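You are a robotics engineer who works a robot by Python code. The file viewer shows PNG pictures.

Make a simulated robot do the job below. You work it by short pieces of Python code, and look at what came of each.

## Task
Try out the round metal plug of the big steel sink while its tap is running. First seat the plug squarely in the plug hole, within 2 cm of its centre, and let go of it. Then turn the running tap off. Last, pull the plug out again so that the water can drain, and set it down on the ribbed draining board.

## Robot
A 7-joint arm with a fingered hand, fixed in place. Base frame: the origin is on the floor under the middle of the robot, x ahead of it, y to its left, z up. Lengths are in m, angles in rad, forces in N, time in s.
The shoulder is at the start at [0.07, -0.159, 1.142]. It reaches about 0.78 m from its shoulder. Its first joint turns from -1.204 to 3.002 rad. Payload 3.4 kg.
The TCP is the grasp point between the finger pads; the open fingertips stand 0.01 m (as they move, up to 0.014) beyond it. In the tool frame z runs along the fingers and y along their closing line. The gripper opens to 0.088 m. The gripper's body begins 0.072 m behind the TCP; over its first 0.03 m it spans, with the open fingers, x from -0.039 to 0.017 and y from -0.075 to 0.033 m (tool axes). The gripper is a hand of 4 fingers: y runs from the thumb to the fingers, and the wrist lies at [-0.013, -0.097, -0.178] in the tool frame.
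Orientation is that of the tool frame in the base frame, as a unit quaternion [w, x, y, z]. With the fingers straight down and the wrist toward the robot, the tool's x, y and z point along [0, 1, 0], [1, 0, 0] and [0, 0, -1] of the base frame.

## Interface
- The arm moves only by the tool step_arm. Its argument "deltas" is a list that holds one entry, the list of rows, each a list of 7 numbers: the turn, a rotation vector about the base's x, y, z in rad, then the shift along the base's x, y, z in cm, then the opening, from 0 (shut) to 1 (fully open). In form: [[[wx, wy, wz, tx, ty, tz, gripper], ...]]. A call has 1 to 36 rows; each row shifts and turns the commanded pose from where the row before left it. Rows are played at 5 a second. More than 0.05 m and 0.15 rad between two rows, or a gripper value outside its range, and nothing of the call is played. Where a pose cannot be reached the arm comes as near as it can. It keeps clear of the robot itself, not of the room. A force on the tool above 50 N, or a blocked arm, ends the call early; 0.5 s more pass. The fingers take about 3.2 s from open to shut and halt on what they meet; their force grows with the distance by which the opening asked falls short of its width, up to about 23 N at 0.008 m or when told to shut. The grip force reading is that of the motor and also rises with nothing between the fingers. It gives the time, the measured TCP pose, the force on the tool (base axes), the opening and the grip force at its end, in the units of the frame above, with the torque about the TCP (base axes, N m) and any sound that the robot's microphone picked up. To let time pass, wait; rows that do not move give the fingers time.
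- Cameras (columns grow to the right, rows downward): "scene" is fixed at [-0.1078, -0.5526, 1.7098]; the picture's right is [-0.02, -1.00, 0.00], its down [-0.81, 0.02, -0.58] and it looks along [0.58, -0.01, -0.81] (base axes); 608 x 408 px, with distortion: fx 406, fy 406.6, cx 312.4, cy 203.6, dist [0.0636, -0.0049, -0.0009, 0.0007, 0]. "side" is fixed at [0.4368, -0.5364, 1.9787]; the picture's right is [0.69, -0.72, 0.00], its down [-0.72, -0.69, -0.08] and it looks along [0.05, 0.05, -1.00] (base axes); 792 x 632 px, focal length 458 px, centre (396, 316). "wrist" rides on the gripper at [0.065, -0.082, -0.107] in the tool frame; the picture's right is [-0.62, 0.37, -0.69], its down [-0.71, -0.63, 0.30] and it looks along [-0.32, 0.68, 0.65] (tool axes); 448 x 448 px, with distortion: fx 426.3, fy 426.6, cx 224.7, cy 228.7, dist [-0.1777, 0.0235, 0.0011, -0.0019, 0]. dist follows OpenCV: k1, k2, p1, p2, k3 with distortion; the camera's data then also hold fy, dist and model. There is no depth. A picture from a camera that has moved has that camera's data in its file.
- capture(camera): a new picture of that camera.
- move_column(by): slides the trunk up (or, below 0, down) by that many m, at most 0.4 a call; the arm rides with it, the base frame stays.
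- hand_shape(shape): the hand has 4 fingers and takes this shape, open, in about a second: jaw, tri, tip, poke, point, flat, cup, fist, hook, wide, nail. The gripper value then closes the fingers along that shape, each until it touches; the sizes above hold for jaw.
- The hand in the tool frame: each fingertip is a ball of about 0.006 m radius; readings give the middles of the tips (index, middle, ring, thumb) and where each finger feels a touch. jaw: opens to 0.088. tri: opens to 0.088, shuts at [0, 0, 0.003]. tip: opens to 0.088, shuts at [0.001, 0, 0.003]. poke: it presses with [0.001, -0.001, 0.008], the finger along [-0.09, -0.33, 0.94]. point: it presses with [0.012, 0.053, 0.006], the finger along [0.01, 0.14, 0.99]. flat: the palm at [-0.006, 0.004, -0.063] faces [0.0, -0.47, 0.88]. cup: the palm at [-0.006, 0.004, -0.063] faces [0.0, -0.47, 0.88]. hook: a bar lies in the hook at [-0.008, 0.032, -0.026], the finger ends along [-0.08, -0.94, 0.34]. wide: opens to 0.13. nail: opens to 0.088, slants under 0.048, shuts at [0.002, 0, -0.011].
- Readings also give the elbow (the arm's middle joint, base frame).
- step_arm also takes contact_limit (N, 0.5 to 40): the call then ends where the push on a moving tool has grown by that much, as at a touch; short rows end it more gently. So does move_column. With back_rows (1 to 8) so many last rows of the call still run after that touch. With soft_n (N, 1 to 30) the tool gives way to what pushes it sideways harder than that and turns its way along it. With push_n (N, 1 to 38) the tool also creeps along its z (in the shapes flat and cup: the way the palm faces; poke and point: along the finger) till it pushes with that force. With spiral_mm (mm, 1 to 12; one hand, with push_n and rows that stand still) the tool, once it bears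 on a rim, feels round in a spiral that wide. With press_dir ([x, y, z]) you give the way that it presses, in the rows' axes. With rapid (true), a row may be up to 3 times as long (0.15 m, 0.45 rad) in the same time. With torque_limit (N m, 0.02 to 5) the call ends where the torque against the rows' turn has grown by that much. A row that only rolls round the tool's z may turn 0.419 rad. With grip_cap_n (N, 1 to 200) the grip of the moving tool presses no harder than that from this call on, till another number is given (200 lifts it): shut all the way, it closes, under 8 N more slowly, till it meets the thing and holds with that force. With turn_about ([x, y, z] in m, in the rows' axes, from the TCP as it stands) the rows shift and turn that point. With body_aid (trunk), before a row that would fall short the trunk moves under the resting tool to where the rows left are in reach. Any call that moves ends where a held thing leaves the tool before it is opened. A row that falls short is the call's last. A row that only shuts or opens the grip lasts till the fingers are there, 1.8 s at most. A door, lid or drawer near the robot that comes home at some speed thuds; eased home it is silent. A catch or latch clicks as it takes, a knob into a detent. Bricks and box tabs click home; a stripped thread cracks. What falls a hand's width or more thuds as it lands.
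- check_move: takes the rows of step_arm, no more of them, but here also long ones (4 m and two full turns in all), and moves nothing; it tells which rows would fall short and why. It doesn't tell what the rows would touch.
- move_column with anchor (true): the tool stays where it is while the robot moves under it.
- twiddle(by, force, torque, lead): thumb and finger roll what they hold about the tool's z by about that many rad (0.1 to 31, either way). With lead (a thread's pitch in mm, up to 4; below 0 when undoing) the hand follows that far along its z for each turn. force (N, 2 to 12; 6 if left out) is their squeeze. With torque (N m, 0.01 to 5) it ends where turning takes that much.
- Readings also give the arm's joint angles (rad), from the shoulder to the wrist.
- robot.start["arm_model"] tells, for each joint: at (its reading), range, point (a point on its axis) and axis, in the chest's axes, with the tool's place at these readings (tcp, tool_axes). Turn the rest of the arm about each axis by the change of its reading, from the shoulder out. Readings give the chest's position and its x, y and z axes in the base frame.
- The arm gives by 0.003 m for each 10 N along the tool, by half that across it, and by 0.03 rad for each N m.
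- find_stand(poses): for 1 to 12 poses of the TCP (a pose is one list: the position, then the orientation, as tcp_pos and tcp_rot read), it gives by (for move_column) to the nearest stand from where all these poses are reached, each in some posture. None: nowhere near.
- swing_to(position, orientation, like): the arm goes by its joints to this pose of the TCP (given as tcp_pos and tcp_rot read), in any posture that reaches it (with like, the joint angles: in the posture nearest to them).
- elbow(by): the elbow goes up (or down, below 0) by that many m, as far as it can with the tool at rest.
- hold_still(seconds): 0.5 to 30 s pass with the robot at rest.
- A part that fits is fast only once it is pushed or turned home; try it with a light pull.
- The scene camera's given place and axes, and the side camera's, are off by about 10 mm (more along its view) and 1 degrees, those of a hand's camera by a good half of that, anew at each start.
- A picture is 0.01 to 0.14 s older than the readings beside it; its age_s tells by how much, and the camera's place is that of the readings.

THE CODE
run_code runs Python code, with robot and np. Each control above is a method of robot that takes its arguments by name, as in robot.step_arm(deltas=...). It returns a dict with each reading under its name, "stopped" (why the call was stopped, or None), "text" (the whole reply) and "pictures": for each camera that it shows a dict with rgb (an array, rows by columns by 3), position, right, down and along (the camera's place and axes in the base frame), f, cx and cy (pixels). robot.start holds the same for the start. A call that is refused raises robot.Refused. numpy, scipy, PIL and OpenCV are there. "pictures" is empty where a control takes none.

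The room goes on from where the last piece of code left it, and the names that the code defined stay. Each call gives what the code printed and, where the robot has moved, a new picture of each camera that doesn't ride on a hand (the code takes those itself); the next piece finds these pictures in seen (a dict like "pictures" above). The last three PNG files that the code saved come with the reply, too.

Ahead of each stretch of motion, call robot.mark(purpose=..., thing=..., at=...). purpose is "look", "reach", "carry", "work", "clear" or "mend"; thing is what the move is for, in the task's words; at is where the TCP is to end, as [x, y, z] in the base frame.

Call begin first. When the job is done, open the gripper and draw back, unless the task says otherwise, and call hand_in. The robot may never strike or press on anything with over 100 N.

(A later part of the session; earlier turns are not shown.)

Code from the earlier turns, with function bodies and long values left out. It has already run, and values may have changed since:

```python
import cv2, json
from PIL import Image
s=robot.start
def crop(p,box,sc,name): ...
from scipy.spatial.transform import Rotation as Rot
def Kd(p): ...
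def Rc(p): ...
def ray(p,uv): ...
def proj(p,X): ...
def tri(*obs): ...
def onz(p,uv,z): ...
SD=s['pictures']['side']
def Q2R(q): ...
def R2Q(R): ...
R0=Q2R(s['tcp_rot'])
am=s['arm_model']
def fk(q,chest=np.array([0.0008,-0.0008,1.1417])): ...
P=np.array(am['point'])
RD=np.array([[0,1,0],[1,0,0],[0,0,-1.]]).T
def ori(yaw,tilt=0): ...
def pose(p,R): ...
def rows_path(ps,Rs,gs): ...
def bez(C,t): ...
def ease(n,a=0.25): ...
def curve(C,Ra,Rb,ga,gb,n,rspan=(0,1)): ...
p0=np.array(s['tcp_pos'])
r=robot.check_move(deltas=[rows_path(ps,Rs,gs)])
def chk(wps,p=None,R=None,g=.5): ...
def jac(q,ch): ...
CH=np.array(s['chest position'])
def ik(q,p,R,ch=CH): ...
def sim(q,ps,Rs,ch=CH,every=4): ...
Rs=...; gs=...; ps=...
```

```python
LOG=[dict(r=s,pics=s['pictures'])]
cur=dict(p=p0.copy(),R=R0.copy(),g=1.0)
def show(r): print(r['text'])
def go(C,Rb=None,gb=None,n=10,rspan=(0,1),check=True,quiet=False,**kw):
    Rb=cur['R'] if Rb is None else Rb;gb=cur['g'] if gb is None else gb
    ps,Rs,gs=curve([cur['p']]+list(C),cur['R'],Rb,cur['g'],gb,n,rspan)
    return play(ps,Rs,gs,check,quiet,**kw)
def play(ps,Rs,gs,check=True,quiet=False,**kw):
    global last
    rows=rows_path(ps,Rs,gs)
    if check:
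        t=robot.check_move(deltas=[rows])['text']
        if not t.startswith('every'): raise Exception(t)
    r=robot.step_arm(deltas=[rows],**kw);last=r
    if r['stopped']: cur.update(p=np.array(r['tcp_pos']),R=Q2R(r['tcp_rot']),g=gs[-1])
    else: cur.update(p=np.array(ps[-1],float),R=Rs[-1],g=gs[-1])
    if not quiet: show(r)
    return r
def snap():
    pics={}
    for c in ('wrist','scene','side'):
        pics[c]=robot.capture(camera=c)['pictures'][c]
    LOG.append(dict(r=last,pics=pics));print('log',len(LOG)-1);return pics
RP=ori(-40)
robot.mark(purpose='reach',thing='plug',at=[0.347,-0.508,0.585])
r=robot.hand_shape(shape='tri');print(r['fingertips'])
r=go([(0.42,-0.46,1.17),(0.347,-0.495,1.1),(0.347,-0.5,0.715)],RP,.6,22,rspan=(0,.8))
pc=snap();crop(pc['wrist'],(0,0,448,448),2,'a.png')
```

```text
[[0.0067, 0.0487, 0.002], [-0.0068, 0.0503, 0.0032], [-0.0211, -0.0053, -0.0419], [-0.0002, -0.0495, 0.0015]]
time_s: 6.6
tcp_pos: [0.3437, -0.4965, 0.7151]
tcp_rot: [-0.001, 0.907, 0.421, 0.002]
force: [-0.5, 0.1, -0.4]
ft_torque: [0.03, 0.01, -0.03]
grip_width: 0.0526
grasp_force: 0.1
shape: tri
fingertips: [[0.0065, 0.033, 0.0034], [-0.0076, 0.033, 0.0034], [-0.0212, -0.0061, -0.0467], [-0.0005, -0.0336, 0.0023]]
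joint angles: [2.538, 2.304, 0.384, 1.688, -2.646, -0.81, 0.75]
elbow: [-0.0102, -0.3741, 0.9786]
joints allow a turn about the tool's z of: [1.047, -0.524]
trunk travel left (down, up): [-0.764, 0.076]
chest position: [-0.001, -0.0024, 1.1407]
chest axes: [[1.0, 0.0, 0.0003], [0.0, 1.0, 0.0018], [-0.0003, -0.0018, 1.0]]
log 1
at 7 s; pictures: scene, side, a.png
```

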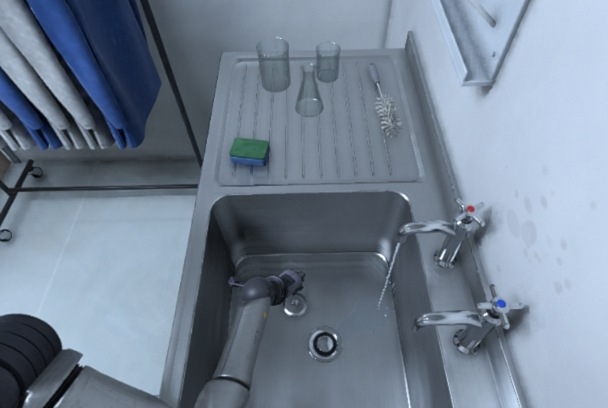

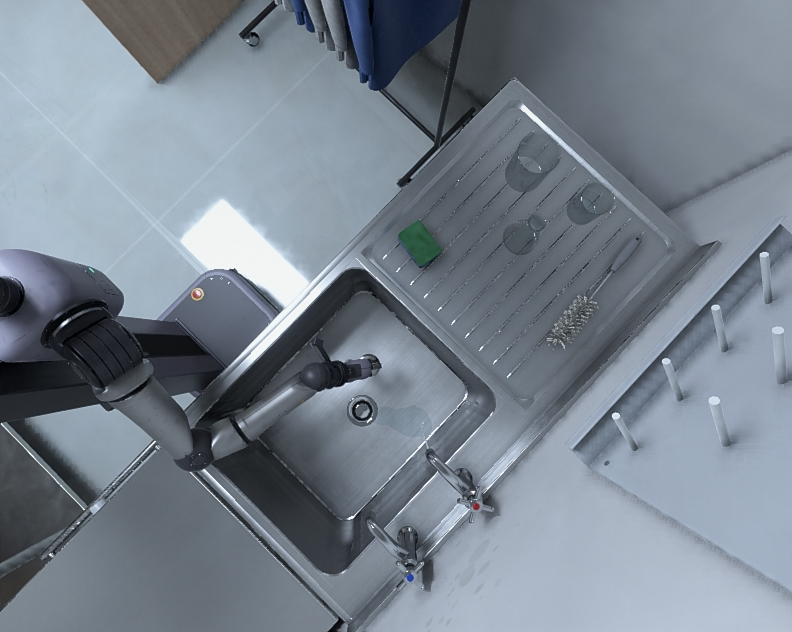

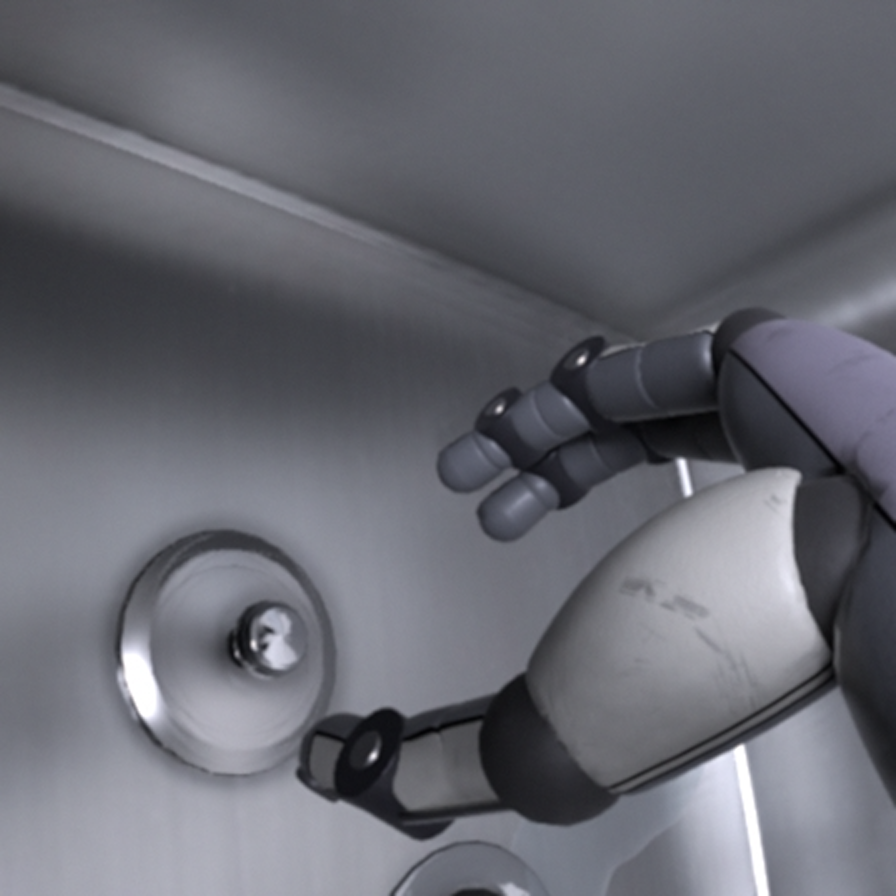

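```python
q=np.array(last['joint angles']);ch=np.array(last['chest position'])
pp,RR,pts=fk(q,ch);print(pp,pts[3])
def swivel(q,ch,sign=1,n=60,every=4):
    pp,RR,_=fk(q,ch);prev=None
    for i in range(n):
        _,_,J=jac(q,ch);nv=np.linalg.svd(J)[2][-1]
        if prev is None:
            if (fk(q+1e-3*nv,ch)[2][3][2]-fk(q,ch)[2][3][2])*sign<0: nv=-nv
        elif nv@prev<0: nv=-nv
        prev=nv;q=ik(q+0.1*nv,pp,RR,ch)
        if i%every==0: print(np.round(q,2),np.round(fk(q,ch)[2][3],3))
swivel(q,ch,every=3)
W1=LOG[1]['pics']['wrist']
Rt=Q2R(last['tcp_rot']);tips=np.array(last['fingertips'])@Rt.T+last['tcp_pos']
print(proj(W1,tips))
print(proj(W1,[(0.3472,-0.5081,0.5846),(0.347,-0.508,0.564),(0.234,-0.5915,0.557)]))
crop(W1,(45,250,195,400),6,'a.png')
crop(LOG[1]['pics']['scene'],(220,255,350,370),7,'b.png')
crop(LOG[1]['pics']['side'],(290,325,400,435),8,'c.png')
```

```text
[ 0.3442 -0.4972  0.7174] [-0.0112 -0.3751  0.9788]
[ 2.51  2.25  0.36  1.69 -2.64 -0.78  0.82] [-0.01  -0.384  0.99 ]
[ 2.41  2.09  0.3   1.69 -2.65 -0.71  1.03] [ 0.001 -0.407  1.025]
[ 2.31  1.94  0.25  1.69 -2.68 -0.63  1.25] [ 0.018 -0.424  1.058]
[ 2.19  1.8   0.24  1.69 -2.73 -0.58  1.47] [ 0.039 -0.434  1.087]
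[ 2.01  1.69  0.32  1.69 -2.79 -0.54  1.65] [ 0.058 -0.439  1.106]
[ 1.8   1.64  0.49  1.69 -2.82 -0.52  1.75] [ 0.068 -0.44   1.115]
[ 1.58  1.62  0.69  1.69 -2.84 -0.51  1.79] [ 0.072 -0.44   1.12 ]
[ 1.36  1.61  0.9   1.69 -2.85 -0.51  1.82] [ 0.075 -0.44   1.122]
[ 1.15  1.61  1.1   1.69 -2.86 -0.51  1.84] [ 0.077 -0.44   1.124]
[ 0.93  1.6   1.31  1.69 -2.86 -0.5   1.85] [ 0.079 -0.44   1.125]
[ 0.72  1.6   1.52  1.69 -2.87 -0.5   1.87] [ 0.08  -0.44   1.126]
[ 0.5   1.6   1.73  1.69 -2.88 -0.5   1.88] [ 0.082 -0.44   1.127]
[ 0.29  1.61  1.94  1.69 -2.88 -0.5   1.9 ] [ 0.083 -0.44   1.128]
[ 0.07  1.61  2.14  1.69 -2.89 -0.5   1.91] [ 0.085 -0.44   1.13 ]
[-0.15  1.62  2.35  1.69 -2.9  -0.49  1.94] [ 0.088 -0.44   1.132]
[-0.36  1.63  2.55  1.69 -2.92 -0.49  1.97] [ 0.091 -0.44   1.134]
[-0.58  1.66  2.74  1.69 -2.95 -0.48  2.05] [ 0.099 -0.439  1.139]
[-0.77  1.73  2.87  1.69 -3.02 -0.47  2.2 ] [ 0.115 -0.437  1.149]
[-0.9   1.83  2.9   1.69 -3.12 -0.46  2.42] [ 0.138 -0.432  1.161]
[-0.99  1.94  2.89  1.69 -3.24 -0.47  2.66] [ 0.163 -0.423  1.171]
[[229.6581 241.0636]
 [250.8479 265.3262]
 [361.1369 346.9538]
 [167.3484 398.5755]]
[[ 77.6459 344.2906]
 [ 63.1623 348.0619]
 [179.6999 499.8568]]
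at 7 s; pictures: a.png, b.png, c.png
```

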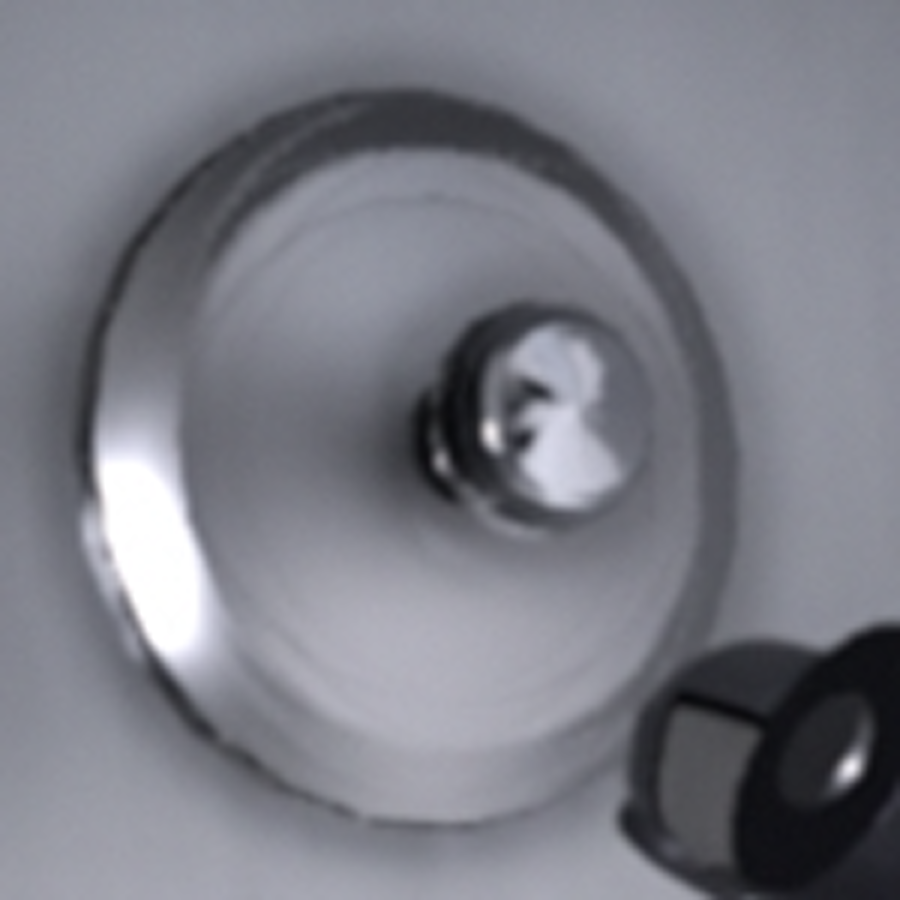

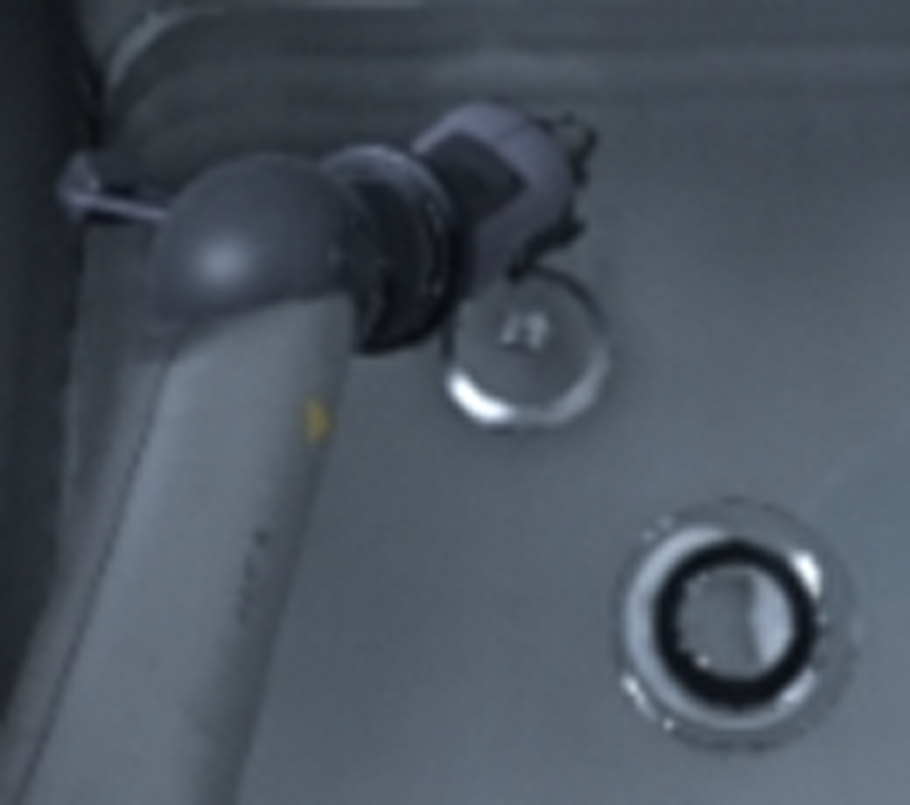

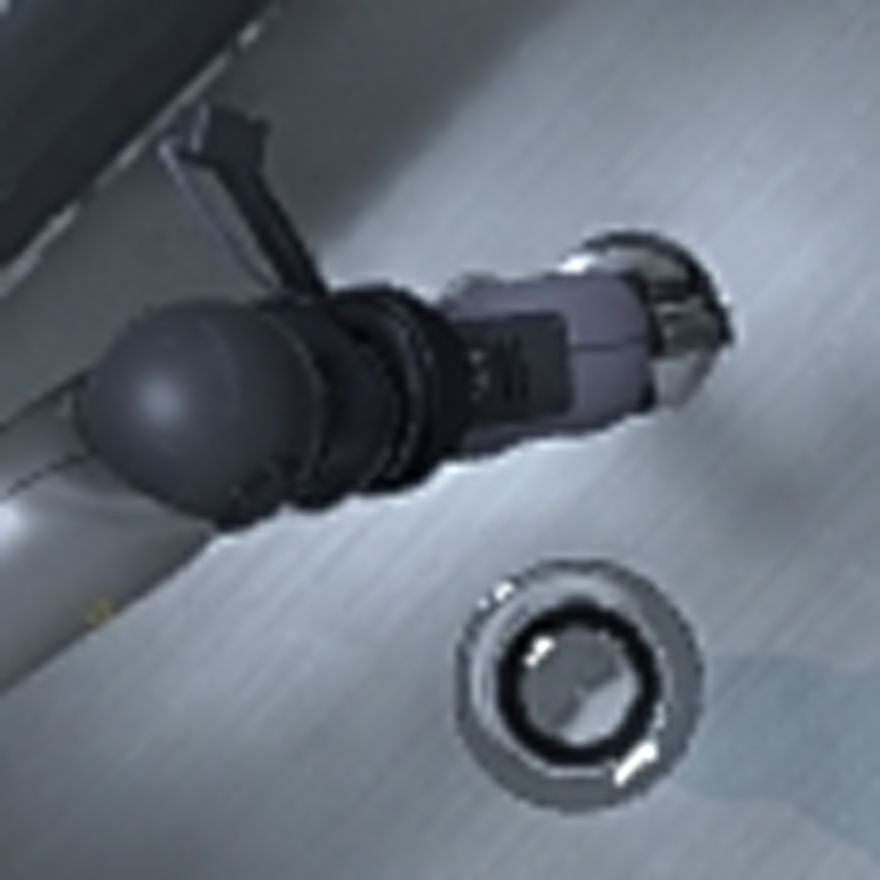

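```python
from scipy.optimize import least_squares
def toolpt(i,v): r=LOG[i]['r'];return Q2R(r['tcp_rot'])@np.array(v)+r['tcp_pos']
def tip(i,k): return toolpt(i,LOG[i]['r']['fingertips'][k])
WR=[-0.013,-0.097,-0.178]
known=[(0,'side',(293.1,131.1),tip(0,2),1),(0,'side',(238.9,165.9),tip(0,3),1),
(0,'scene',(89.3,52.3),tip(0,2),1),(0,'scene',(83,55),tip(0,1),1),(0,'scene',(74.2,54.5),tip(0,0),1),(0,'scene',(59,90.5),tip(0,3),1),
(0,'wrist',(247,211.5),tip(0,0),2),(0,'wrist',(266,234.5),tip(0,1),2),(0,'wrist',(289,253.5),tip(0,2),2),
(1,'wrist',(231,232.5),tip(1,0),2),(1,'wrist',(250.5,258),tip(1,1),2),
(1,'side',(314.5,375.7),toolpt(1,WR),1),(0,'side',(164,135.5),toolpt(0,WR),2),(1,'scene',(256.5,291.5),toolpt(1,WR),1.5)]
free={'knob':[(0,'scene',(294.6,301.5),.7),(0,'side',(367.7,364.7),.5),(1,'wrist',(136,319),1)],
'plug':[(0,'scene',(294.5,304.3),.5),(0,'side',(368.3,364.8),.5),(1,'wrist',(114.5,325.5),1)],
'hole':[(0,'scene',(324.8,343.8),.5),(0,'side',(362,410.2),.5)],
'red':[(0,'scene',(470,208.5),.5),(0,'side',(475.6,506),.5)],
'blue':[(0,'scene',(500.6,303),.5),(0,'side',(409.6,577.2),.5)],
'corner':[(0,'scene',(221.5,51.5),1),(0,'side',(514.5,77.5),1),(0,'wrist',(253,161),1.5)],
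'splash':[(0,'scene',(409.5,31),1),(0,'side',(718,241.5),1.5)],
'flask':[(0,'scene',(308,67),1),(0,'side',(537,222),1)]}
ribsd=[(133,565),(172,603),(214,642),(256,681),(297,720),(338,761),(379,801),(421,839),(463,880),(505,919)]
for k,u in [(3,(463,591)),(4,(533,589)),(5,(605,587)),(8,(813,581)),(9,(883,579))]:
    free['rib%d'%k]=[(0,'scene',(170+u[0]/4-.4,30+u[1]/4-.4),1),(0,'side',(340+ribsd[k][0]/3-.33,70+ribsd[k][1]/3-.33),1)]
CAL={c:np.zeros(6) for c in ('scene','side','wrist')}
def fix(p,c,cal=None):
    d=(CAL if cal is None else cal)[c];R=Rc(p);R2=R@Rot.from_rotvec(d[3:]).as_matrix()
    o=dict(p);o['position']=np.array(p['position'])+R@d[:3];o['right'],o['down'],o['along']=R2.T;return o
def cam(i,c,cal=None): return fix(LOG[i]['pics'][c],c,cal)
extra=[lambda X:(X['red'][2]-X['blue'][2])/0.002,lambda X:(X['rib3'][2]-X['rib9'][2])/0.002]
def ba(verbose=True):
    global PTS
    names=list(free);x0=np.r_[np.concatenate([CAL[c] for c in CAL]),np.concatenate([tri(*[(cam(o[0],o[1]),o[2]) for o in free[n]])[0] for n in names])]
    def res(x):
        cal={c:x[6*i:6*i+6] for i,c in enumerate(CAL)};X={n:x[18+3*i:21+3*i] for i,n in enumerate(names)};out=[]
        for c in cal: out+=list(cal[c]/(np.array([.007,.007,.012,.012,.012,.012])*(.55 if c=='wrist' else 1)))
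        for i,c,uv,P,sg in known: out+=list((proj(cam(i,c,cal),P)[0]-uv)/sg)
        for n in names:
            for i,c,uv,sg in free[n]: out+=list((proj(cam(i,c,cal),X[n])[0]-uv)/sg)
        out+=[f(X) for f in extra]
        return np.array(out)
    o=least_squares(res,x0,loss='soft_l1',f_scale=2,x_scale=0.01);sd=np.sqrt(np.diag(np.linalg.inv(o.jac.T@o.jac)))
    for i,c in enumerate(CAL): CAL[c]=o.x[6*i:6*i+6];print(c,CAL[c])
    PTS={n:o.x[18+3*i:21+3*i] for i,n in enumerate(names)}
    for i,n in enumerate(names): print(n,PTS[n],sd[18+3*i:21+3*i])
    if verbose: print(np.round(o.fun,1))
ba()
```

```text
scene [ 0.0014 -0.0028  0.0162  0.0106 -0.0003  0.0071]
side [ 0.0039 -0.003   0.0023 -0.0061  0.0006  0.0018]
wrist [-0.0004  0.0014 -0.0195  0.0023  0.0013 -0.001 ]
knob [ 0.3497 -0.5129  0.6334] [0.0012 0.0026 0.0049]
plug [ 0.3495 -0.5128  0.6102] [0.0013 0.0025 0.0055]
hole [ 0.2403 -0.5924  0.6056] [0.0019 0.0029 0.0073]
red [ 0.331  -0.854   1.0828] [0.0026 0.0032 0.0039]
blue [ 0.1499 -0.8538  1.0827] [0.0028 0.0034 0.004 ]
corner [ 1.1209 -0.2875  0.8948] [0.0074 0.0031 0.007 ]
splash [ 1.1213 -0.8983  0.9519] [0.0093 0.0061 0.0086]
flask [ 0.836  -0.5678  1.0335] [0.0045 0.0029 0.0056]
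rib3 [ 0.5775 -0.5022  0.8916] [0.0029 0.0026 0.0052]
rib4 [ 0.5778 -0.5471  0.8911] [0.0033 0.0027 0.0065]
rib5 [ 0.5765 -0.5931  0.8928] [0.0033 0.0028 0.0065]
rib8 [ 0.5765 -0.7276  0.8932] [0.0035 0.0035 0.0067]
rib9 [ 0.5774 -0.7727  0.8917] [0.0033 0.0036 0.0052]
[ 0.2 -0.4  1.3  0.9 -0.   0.6  0.6 -0.4  0.2 -0.5  0.1  0.2 -0.1  0.4 -3.   0.3  0.2 -0.2 -1.  -0.3  0.3 -1.9  0.8  1.4 -0.9 -0.5 -0.2 -0.1  0.1 -0.7  2.
 -0.7  0.9 -1.7 -0.5 -0.9 -0.8  2.6 -1.   0.8 -0.6  0.5  2.9  2.3  0.3  1.1 -0.6 -0.8  0.4  0.6 -0.1  0.2  0.   0.   0.  -0.2  0.   0.  -0.   0.   0.   0.
 -0.1  0.1  0.1  0.   0.  -0.  -0.   0.   0.4  0.1 -0.2 -0.1  0.1 -0.2 -0.5  0.   0.3  0.4 -0.   0.   0.   0.   0.3 -0.1 -0.3 -0.1  0.2 -0.  -0.2 -0.2  0.1
 -0.  -0.1 -0.1  0.2 -0.  -0.1 -0.1  0.1  0.1 -0.  -0.1  0.1 -0. ]
at 7 s; pictures: none, as the robot has not moved
```

```python
def overlay(i,c,box,sc,name,cal=None,pts=(),tipsr=0.006):
    p=cam(i,c,cal);x0,y0,x1,y1=box
    im=cv2.resize(np.ascontiguousarray(p['rgb'][y0:y1,x0:x1]),None,fx=sc,fy=sc,interpolation=cv2.INTER_CUBIC)
    f=lambda uv:(int(round((uv[0]-x0+.5)*sc-.5)),int(round((uv[1]-y0+.5)*sc-.5)))
    if tipsr:
      for k in range(4):
        T=tip(i,k);v=T-p['position'];v/=np.linalg.norm(v);a=np.cross(v,[0,0,1.]);a/=np.linalg.norm(a);b=np.cross(v,a)
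        for uv in proj(p,[T+tipsr*(a*np.cos(t)+b*np.sin(t)) for t in np.linspace(0,6.28,24)]): cv2.circle(im,f(uv),1,(255,255,0),-1)
    if len(pts):
        for uv in proj(p,pts): cv2.circle(im,f(uv),1,(255,0,0),-1)
    if name: Image.fromarray(im).save(name)
    return im
Z={c:np.zeros(6) for c in CAL}
Image.fromarray(np.hstack([overlay(0,'wrist',(110,170,330,448),3,None,Z),overlay(1,'wrist',(110,170,330,448),3,None,Z)])).save('a.png')
Image.fromarray(np.hstack([overlay(0,'wrist',(110,170,330,448),3,None),overlay(1,'wrist',(110,170,330,448),3,None)])).save('b.png')
for i in (0,1):
    r=LOG[i]['r'];R=Q2R(r['tcp_rot']);p=LOG[i]['pics']['wrist'];print(R.T@(p['position']-np.array(r['tcp_pos'])),R.T@p['along'],p['age_s'])
```

```text
[ 0.0664 -0.0837 -0.1056] [-0.3272  0.6834  0.6527] 0.021
[ 0.0666 -0.0805 -0.1075] [-0.3264  0.6832  0.6533] 0.014
at 7 s; pictures: a.png, b.png
```

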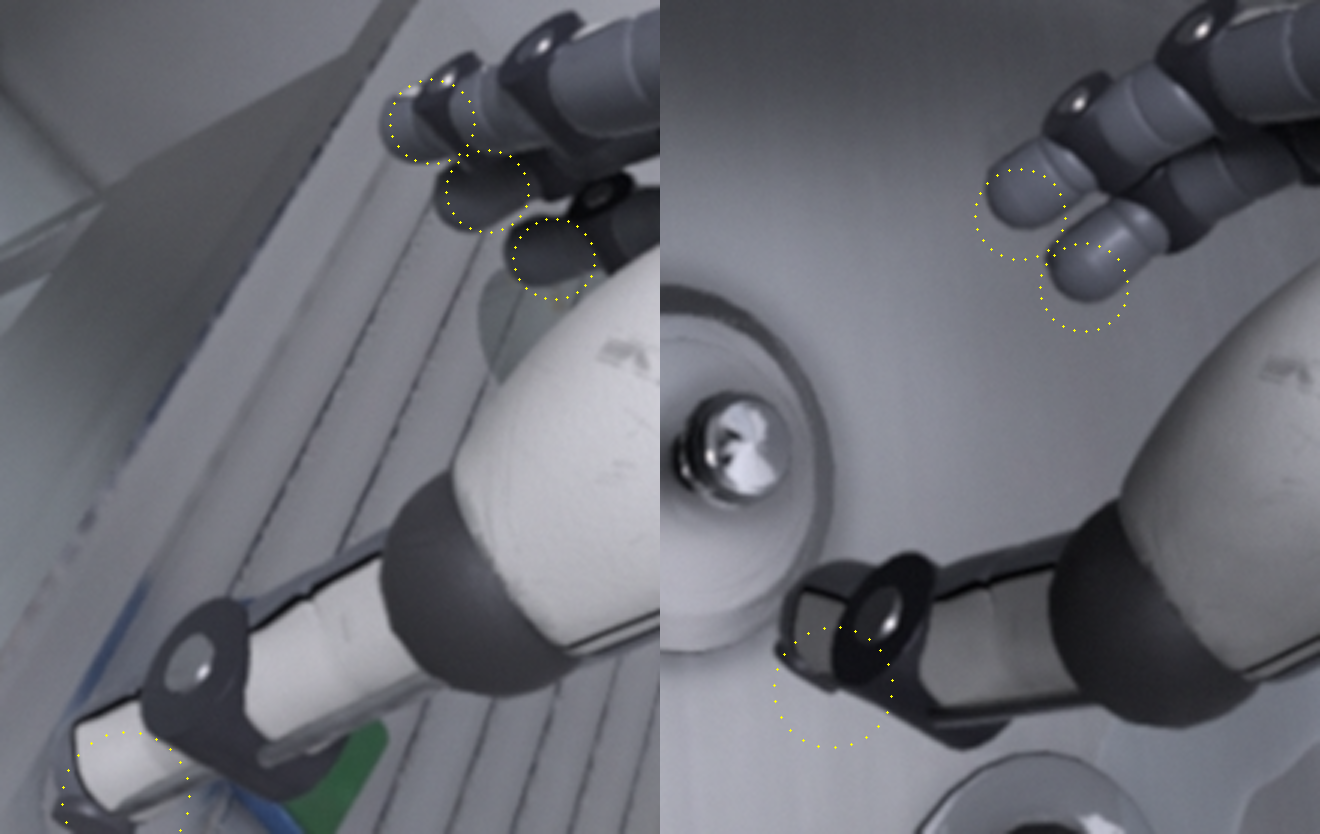

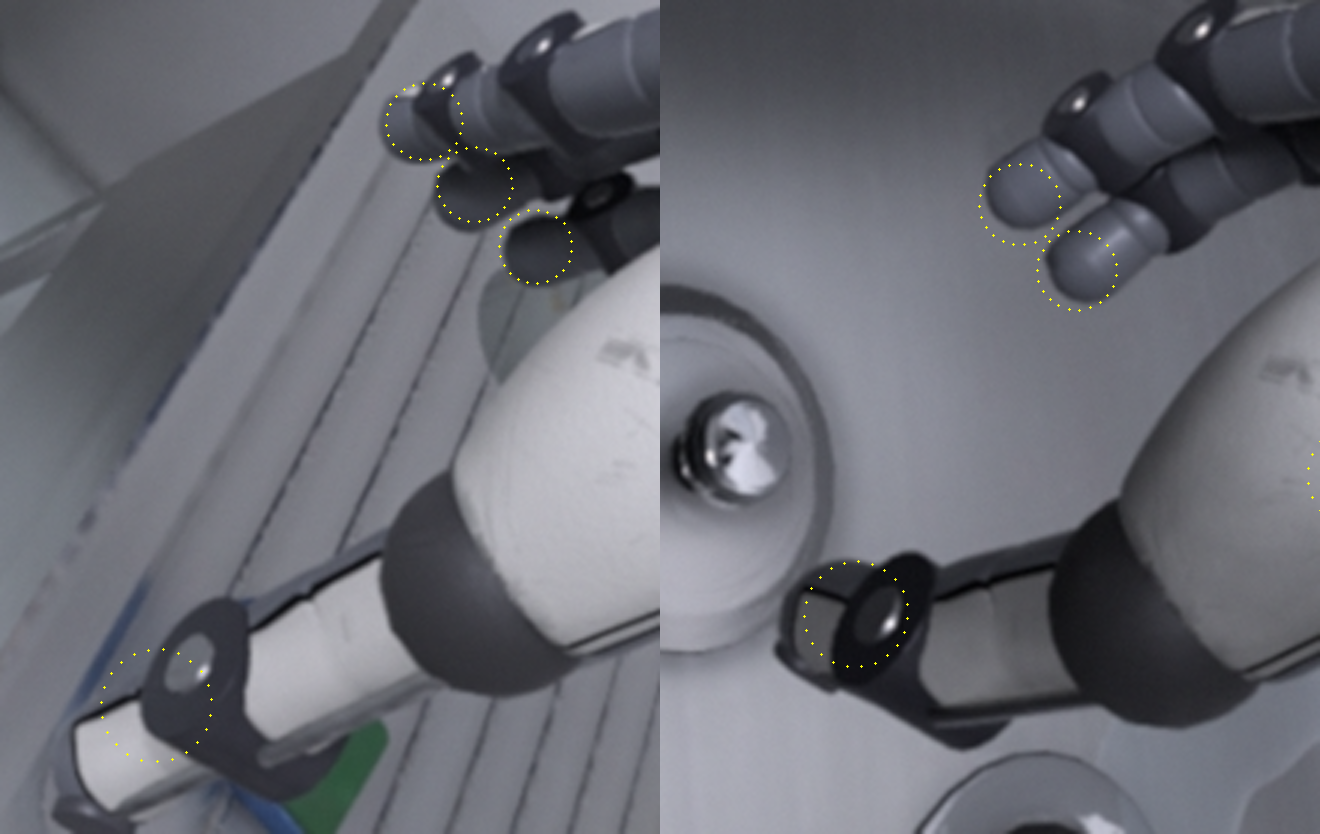

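```python
r=robot.capture(camera='wrist');print(r['text']);p=r['pictures']['wrist'];print({a:b for a,b in p.items() if a!='rgb'});print(W1['position'])
```

```text
taken
{'position': array([ 0.3249, -0.3941,  0.8229]), 'right': array([-0.1212, -0.7128,  0.6909]), 'down': array([-0.942 , -0.1369, -0.3065]), 'along': array([ 0.313 , -0.688 , -0.6548]), 'f': 426.3, 'cx': 224.7, 'cy': 228.7, 'fy': 426.6, 'dist': array([-0.1777,  0.0235,  0.0011, -0.0019,  0.    ]), 'model': 'radial', 'age_s': 0.014}
[ 0.3249 -0.3941  0.8229]
at 7 s; pictures: none, as the robot has not moved
```

```python
print(last['pictures'].keys())
if 'wrist' in last['pictures']: print(last['pictures']['wrist']['position'])
crop(LOG[0]['pics']['wrist'],(220,180,320,280),8,'a.png')
crop(LOG[1]['pics']['wrist'],(200,190,300,290),8,'b.png')
im=(255*(LOG[1]['pics']['wrist']['rgb']/255.)**.6).astype(np.uint8)
crop(im,(130,330,230,430),8,'c.png')
```

```text
dict_keys([])
at 7 s; pictures: a.png, b.png, c.png
```

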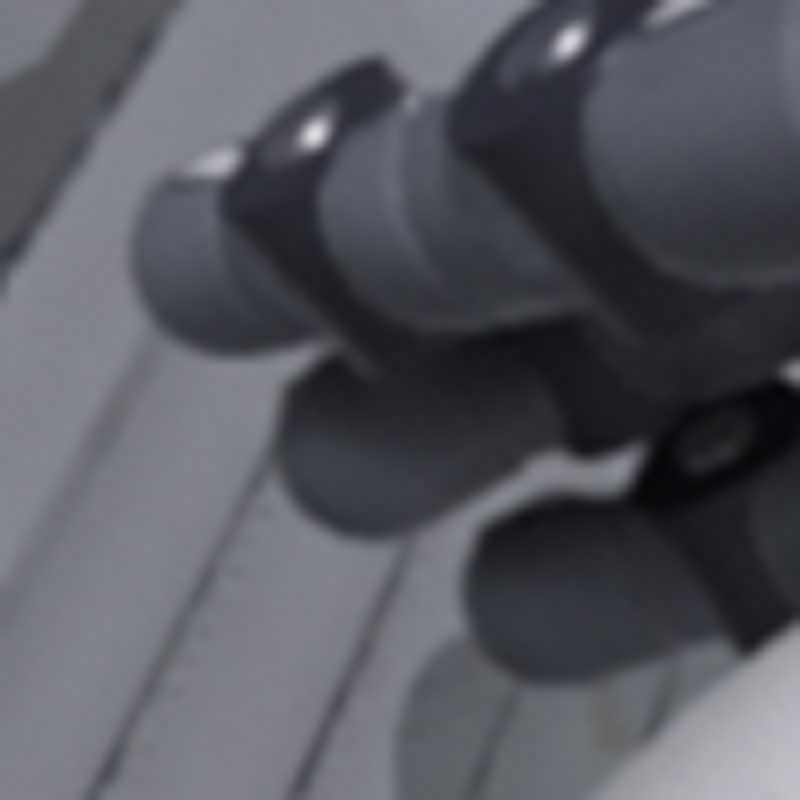

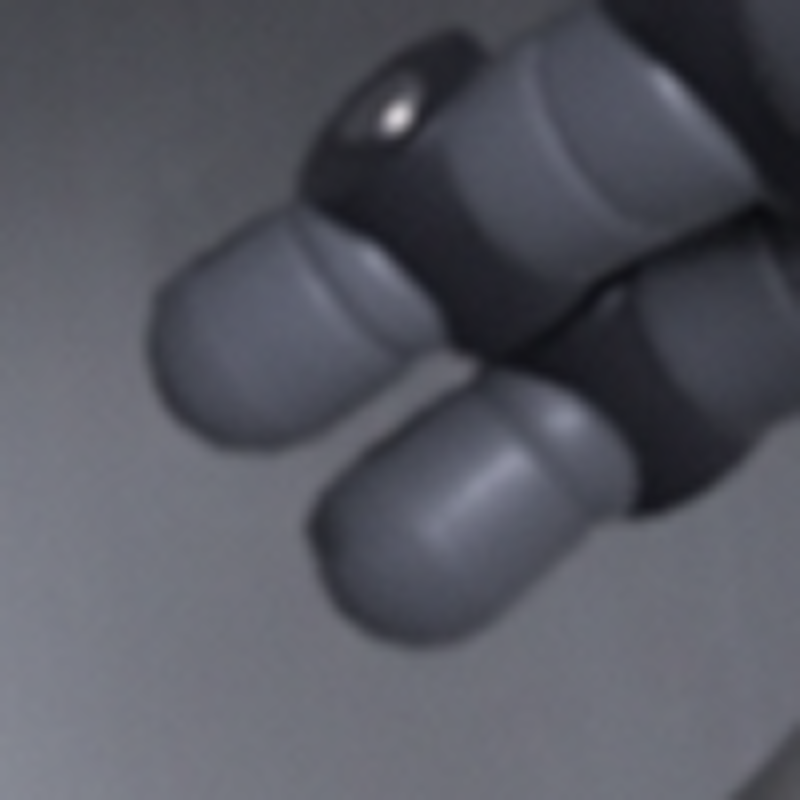

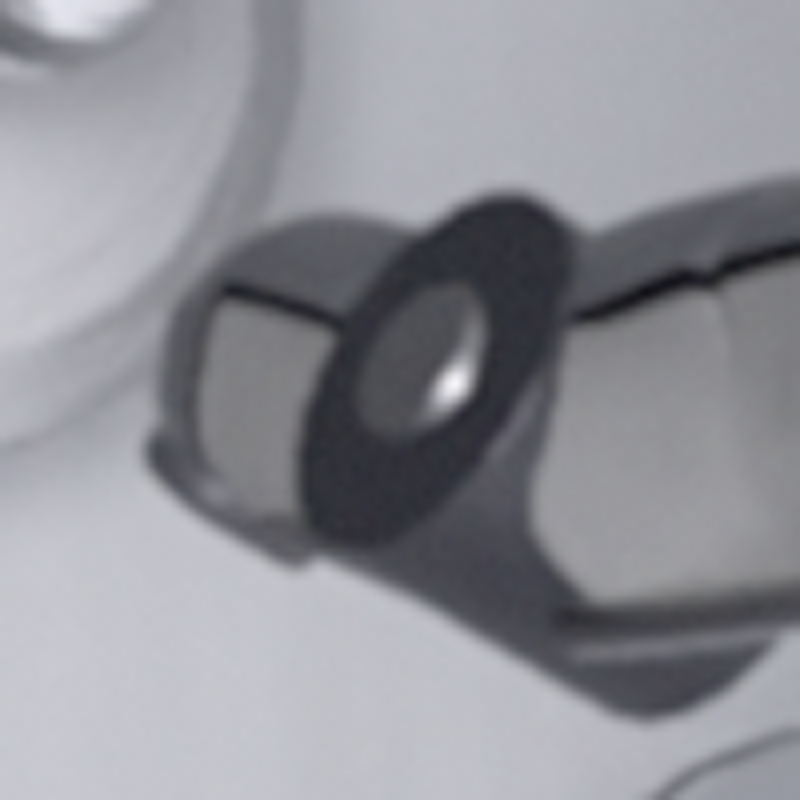

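```python
CT=np.array([0.0658,-0.082,-0.1068])
def cam(i,c,cal=None):
    p=dict(LOG[i]['pics'][c])
    if c=='wrist': p['position']=toolpt(i,CT)
    return fix(p,c,cal)
known=[k for k in known if k[1]!='wrist']+[(0,'wrist',(248.6,211.6),tip(0,0),1.2),(0,'wrist',(266.3,234.8),tip(0,1),1.2),(0,'wrist',(289.6,253.3),tip(0,2),1.2),
(1,'wrist',(231.2,232.8),tip(1,0),1.2),(1,'wrist',(251.4,257.6),tip(1,1),1.2),(1,'wrist',(170.2,377.1),tip(1,3),2)]
free['knob'][2]=(1,'wrist',(136,319),3);free['plug'][2]=(1,'wrist',(114.5,325.5),3)
ba()
def segd(a,b):
    # least distance of a link axis to the front and left rim tops
    best=9
    for t in np.linspace(0,1,15):
        x=a+(b-a)*t;dz=max(0,x[2]-0.9)
        best=min(best,np.hypot(max(0,-0.327-x[1]),dz),np.hypot(max(0,x[0]+0.045),dz))
    return best
def family(p,R,q0,ch=CH):
    out=[]
    rg=np.array(am['range']);rng=np.random.default_rng(0)
    for _ in range(60):
        q=ik(rng.uniform(rg[:,0],rg[:,1])*.5+.5*np.array(q0),p,R,ch);q=ik(q,p,R,ch);pp,RR,pts=fk(q,ch)
        if np.linalg.norm(pp-p)<1e-3 and (q>rg[:,0]).all() and (q<rg[:,1]).all(): out.append((pts[3][0],q,pts[3],segd(pts[3],pts[5])))
    out.sort(key=lambda o:o[0]);return out
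for n,p in [('plug',(0.35,-0.515,0.63)),('hole',(0.24,-0.595,0.625))]:
  for yaw in (-15,-40):
    print(n,yaw)
    for o in family(np.array(p),ori(yaw),[1.2,1.2,.5,1.2,-2.6,-.6,1.5])[::4]: print('  ',np.round(o[1],2),np.round(o[2],3),round(o[3],3))
```

```text
scene [ 0.0012 -0.0037  0.0163  0.0099  0.      0.0063]
side [ 0.004  -0.004   0.0023 -0.0073  0.0004  0.0015]
wrist [ 0.0002  0.0017 -0.0091  0.0031 -0.0025 -0.0031]
knob [ 0.3492 -0.5132  0.6345] [0.0015 0.0026 0.0047]
plug [ 0.349  -0.5133  0.6125] [0.0016 0.0025 0.0051]
hole [ 0.24   -0.5927  0.6073] [0.0019 0.0029 0.0069]
red [ 0.3312 -0.8538  1.0839] [0.0026 0.0032 0.0039]
blue [ 0.1502 -0.8537  1.0838] [0.0028 0.0033 0.0039]
corner [ 1.1209 -0.2871  0.8935] [0.0073 0.003  0.0067]
splash [ 1.1205 -0.8977  0.9527] [0.0091 0.006  0.0082]
flask [ 0.8356 -0.5677  1.034 ] [0.0045 0.0029 0.0054]
rib3 [ 0.5771 -0.5023  0.8926] [0.003  0.0026 0.005 ]
rib4 [ 0.5774 -0.5472  0.892 ] [0.0033 0.0027 0.0063]
rib5 [ 0.5761 -0.5931  0.8937] [0.0033 0.0028 0.0063]
rib8 [ 0.5762 -0.7275  0.8942] [0.0035 0.0034 0.0065]
rib9 [ 0.5771 -0.7725  0.8926] [0.0033 0.0036 0.005 ]
[ 0.2 -0.5  1.4  0.8  0.   0.5  0.6 -0.6  0.2 -0.6  0.   0.1  0.1  0.4 -1.4  0.5 -0.4 -0.5 -1.  -0.3  0.3 -2.   0.8  1.4 -0.9 -0.5 -0.2 -0.1  0.1 -0.6 -0.6
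  0.4  2.9  2.4  0.2  1.2  0.2 -0.7  0.3 -1.5 -1.4  1.3  0.   0.7 -0.1 -0.6  1.2  0.7 -0.6 -0.7  0.4  0.6 -0.3  0.3  0.1 -0.2  0.  -0.  -0.1  0.2 -0.   0.
  0.   0.  -0.   0.   0.   0.   0.  -0.  -0.  -0.   0.4  0.4 -0.3 -0.2  0.3 -0.3 -0.5  0.   0.3  0.4  0.  -0.  -0.  -0.   0.3 -0.1 -0.3 -0.1  0.2 -0.  -0.2
 -0.2  0.1 -0.  -0.1 -0.1  0.2 -0.  -0.1 -0.2  0.1  0.1  0.  -0.1  0.  -0. ]
plug -15
   [ 2.89  2.01 -0.39  1.13 -1.51 -0.18 -0.29] [ 0.064 -0.407  1.011] 0.12
   [-0.06  1.24  2.38  1.13 -0.98 -0.06 -0.63] [ 0.084 -0.417  1.032] 0.131
   [ 0.01  1.26  2.26  1.13 -0.44 -0.04 -1.12] [ 0.09  -0.418  1.037] 0.133
   [ 0.37  1.31  1.75  1.13 -1.86  0.1   0.47] [ 0.111 -0.422  1.052] 0.137
   [ 0.54  1.31  1.52  1.13 -1.72  0.14  0.39] [ 0.12  -0.422  1.057] 0.139
   [ 0.8   1.3   1.16  1.13 -1.58  0.21  0.36] [ 0.135 -0.421  1.064] 0.139
   [ 1.    1.26  0.86  1.13 -1.48  0.27  0.37] [ 0.15  -0.418  1.07 ] 0.139
   [ 1.31  1.04  0.19  1.13 -1.22  0.51  0.51] [ 0.205 -0.397  1.078] 0.13
   [ 1.33  0.97  0.07  1.13 -1.15  0.57  0.56] [ 0.218 -0.388  1.076] 0.125
   [ 0.76  0.2  -1.22  1.14 -0.15  1.13  1.47] [ 0.248 -0.24   0.94 ] 0.002
   [ 0.96  0.3  -0.93  1.14 -0.39  1.08  1.24] [ 0.273 -0.264  0.978] 0.028
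plug -40
   [ 2.84  2.06 -0.31  1.28 -2.76 -0.43  1.23] [ 0.056 -0.402  1.002] 0.102
   [ 0.67  1.32  1.39  1.28 -0.02  0.36 -0.91] [ 0.127 -0.422  1.063] 0.119
   [ 1.02  1.27  0.92  1.28 -0.15  0.37 -0.63] [ 0.15  -0.419  1.073] 0.119
   [ 1.28  1.17  0.5   1.28 -0.28  0.39 -0.29] [ 0.18  -0.411  1.083] 0.116
   [ 0.45  0.01 -1.68  1.28  0.04  0.89  2.27] [ 0.195 -0.19   0.892] 0.0
   [ 1.41  0.93  0.05  1.28 -0.43  0.48  0.25] [ 0.233 -0.381  1.088] 0.104
   [ 1.41  0.81 -0.09  1.28 -0.46  0.53  0.46] [ 0.254 -0.364  1.084] 0.097
   [ 0.98  0.15 -0.97  1.28 -0.26  0.83  1.57] [ 0.289 -0.223  0.977] 0.005
   [ 1.28  0.46 -0.5   1.28 -0.43  0.69  1.01] [ 0.297 -0.296  1.048] 0.059
hole -15
   [ 2.72  2.32  0.38  0.82 -1.29 -0.61 -1.18] [ 0.02  -0.371  0.966] 0.079
   [ 2.66  2.14  0.01  0.82 -0.72 -0.47 -1.36] [ 0.026 -0.394  0.996] 0.111
   [ 2.93  1.89 -0.88  0.82 -2.66  0.43  1.16] [ 0.066 -0.418  1.034] 0.148
   [ 0.26  1.3   1.5   0.82  1.   -0.52 -2.19] [ 0.094 -0.42   1.043] 0.157
   [ 0.51  1.28  1.08  0.82 -1.92  0.59  0.89] [ 0.11  -0.419  1.045] 0.158
   [ 0.59  1.27  0.94  0.82 -1.85  0.61  0.87] [ 0.116 -0.418  1.045] 0.157
   [ 0.67  1.24  0.8   0.82  1.37 -0.64 -2.28] [ 0.123 -0.417  1.045] 0.156
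   [ 0.8   1.18  0.51  0.82 -1.59  0.71  0.85] [ 0.138 -0.412  1.043] 0.152
   [ 0.88  1.11  0.25  0.82 -1.41  0.79  0.86] [ 0.154 -0.406  1.037] 0.145
   [ 0.9   1.05  0.1   0.82 -1.28  0.85  0.87] [ 0.164 -0.4    1.032] 0.139
   [ 0.6   0.58 -0.93  0.82 -0.25  1.19  1.28] [ 0.182 -0.331  0.951] 0.046
hole -40
   [ 2.5   2.05 -0.07  1.08 -2.08 -0.1   0.53] [ 0.015 -0.406  1.02 ] 0.116
   [ 2.53  1.97 -0.23  1.08 -2.81 -0.05  1.4 ] [ 0.028 -0.414  1.033] 0.129
   [ 2.59  1.9  -0.39  1.08 -0.78  0.06 -0.51] [ 0.039 -0.419  1.042] 0.139
   [ 0.51  1.38  1.23  1.08 -1.15  0.32  0.35] [ 0.102 -0.428  1.067] 0.159
   [ 0.64  1.36  1.06  1.08 -1.14  0.34  0.39] [ 0.108 -0.427  1.068] 0.159
   [ 0.88  1.32  0.72  1.08 -1.1   0.4   0.47] [ 0.124 -0.425  1.07 ] 0.158
   [ 1.07  1.23  0.36  1.08 -1.03  0.49  0.58] [ 0.148 -0.418  1.069] 0.154
   [ 1.11  1.18  0.24  1.08 -0.99  0.53  0.63] [ 0.159 -0.414  1.067] 0.152
   [ 1.14  1.02 -0.05  1.08 -0.86  0.65  0.8 ] [ 0.19  -0.398  1.056] 0.139
   [ 0.78  0.47 -0.86  1.08 -0.26  0.98  1.48] [ 0.227 -0.303  0.959] 0.038
at 7 s; pictures: none, as the robot has not moved
```

```python
robot.mark(purpose='reach',thing='plug',at=[0.349,-0.513,0.632])
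r=robot.elbow(by=0.11);last=r;show(r)
ps,Rs,gs=curve([cur['p'],(0.349,-0.513,0.69),(0.349,-0.513,0.667)],cur['R'],ori(-30),.6,.55,7)
sim(r['joint angles'],ps,Rs,every=2)
ps2,Rs2,gs2=curve([ps[-1],(0.349,-0.513,0.625)],Rs[-1],Rs[-1],.55,.55,6)
print(robot.check_move(deltas=[rows_path(ps+ps2[1:],Rs+Rs2[1:],gs+gs2[1:])])['text'])
```

```text
time_s: 8.0
tcp_pos: [0.3458, -0.4981, 0.7158]
tcp_rot: [-0.001, 0.907, 0.421, 0.002]
force: [0.4, -0.3, -0.2]
ft_torque: [0.02, -0.02, -0.02]
grip_width: 0.0526
grasp_force: 0.0
shape: tri
fingertips: [[0.0065, 0.033, 0.0034], [-0.0076, 0.033, 0.0034], [-0.0212, -0.0061, -0.0467], [-0.0005, -0.0336, 0.0023]]
joint angles: [2.203, 1.803, 0.237, 1.684, -2.721, -0.578, 1.454]
elbow: [0.0418, -0.4314, 1.0863]
trunk travel left (down, up): [-0.764, 0.076]
chest position: [-0.0008, -0.0025, 1.1407]
chest axes: [[1.0, 0.0, 0.0002], [0.0, 1.0, 0.002], [-0.0002, -0.002, 1.0]]
[ 0.348 -0.505  0.705] [ 2.33  1.77  0.06  1.6  -2.73 -0.49  1.47] el [ 0.051 -0.433  1.085] wr [ 0.263 -0.455  0.883]
[ 0.349 -0.511  0.687] [ 2.53  1.8  -0.15  1.51 -2.72 -0.4   1.37] el [ 0.055 -0.43   1.071] wr [ 0.261 -0.467  0.865]
[ 0.349 -0.513  0.67 ] [ 2.68  1.85 -0.28  1.42 -2.68 -0.32  1.25] el [ 0.058 -0.426  1.056] wr [ 0.259 -0.474  0.848]
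[ 0.349 -0.513  0.667] [ 2.7   1.85 -0.3   1.4  -2.68 -0.31  1.23] el [ 0.058 -0.425  1.053] wr [ 0.259 -0.475  0.845]
every row is in reach
fingertips at the last pose, as now bent (base frame): [[0.38, -0.522, 0.623], [0.373, -0.535, 0.623], [0.333, -0.527, 0.673], [0.32, -0.495, 0.624]]
at 8 s; pictures: scene, side
```

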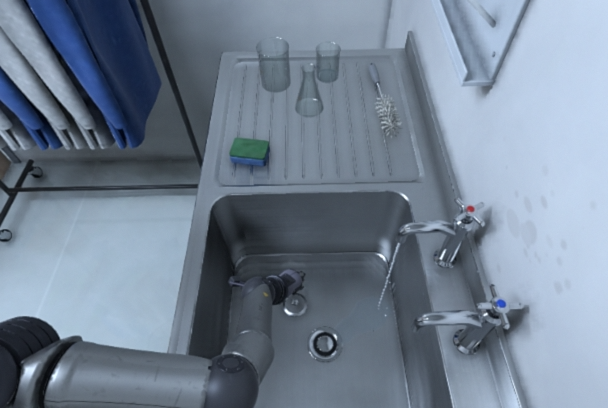

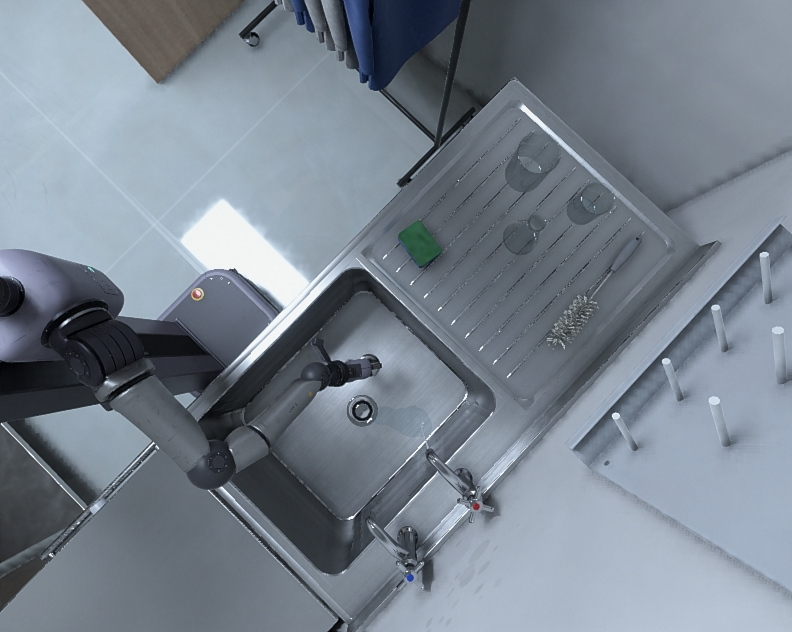

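```python
snap()
r=play(ps,Rs,gs,check=False)
pc=snap();crop(pc['wrist'],(0,0,448,448),2,'a.png');crop(LOG[2]['pics']['wrist'],(0,0,448,448),2,'b.png')
for i in (2,3):
    r=LOG[i]['r'];R=Q2R(r['tcp_rot']);p=LOG[i]['pics']['wrist'];print(R.T@(p['position']-np.array(r['tcp_pos'])),proj(cam(i,'wrist'),[PTS['knob'],PTS['plug']]))
```

```text
log 2
time_s: 10.1
tcp_pos: [0.3478, -0.5123, 0.6672]
tcp_rot: [0.003, 0.866, 0.5, -0.001]
force: [-1.8, 0.1, -0.8]
ft_torque: [-0.01, 0.01, 0.0]
grip_width: 0.0484
grasp_force: 0.0
shape: tri
fingertips: [[0.007, 0.0295, 0.0028], [-0.0078, 0.0313, 0.003], [-0.0212, -0.0061, -0.0467], [0.0004, -0.0311, 0.002]]
joint angles: [2.637, 1.89, -0.195, 1.424, -2.653, -0.342, 1.147]
elbow: [0.0491, -0.4224, 1.0481]
joints allow a turn about the tool's z of: [0.873, -0.175]
trunk travel left (down, up): [-0.764, 0.076]
chest position: [-0.0007, -0.0028, 1.1424]
chest axes: [[1.0, 0.0, 0.0002], [0.0, 1.0, 0.002], [-0.0002, -0.002, 1.0]]
log 3
[ 0.0656 -0.0819 -0.1065] [[131.225  324.9038]
 [110.5921 330.8221]]
[ 0.066  -0.0808 -0.107 ] [[166.8283 313.3281]
 [138.3063 321.6706]]
at 10 s; pictures: scene, side, a.png, b.png
```

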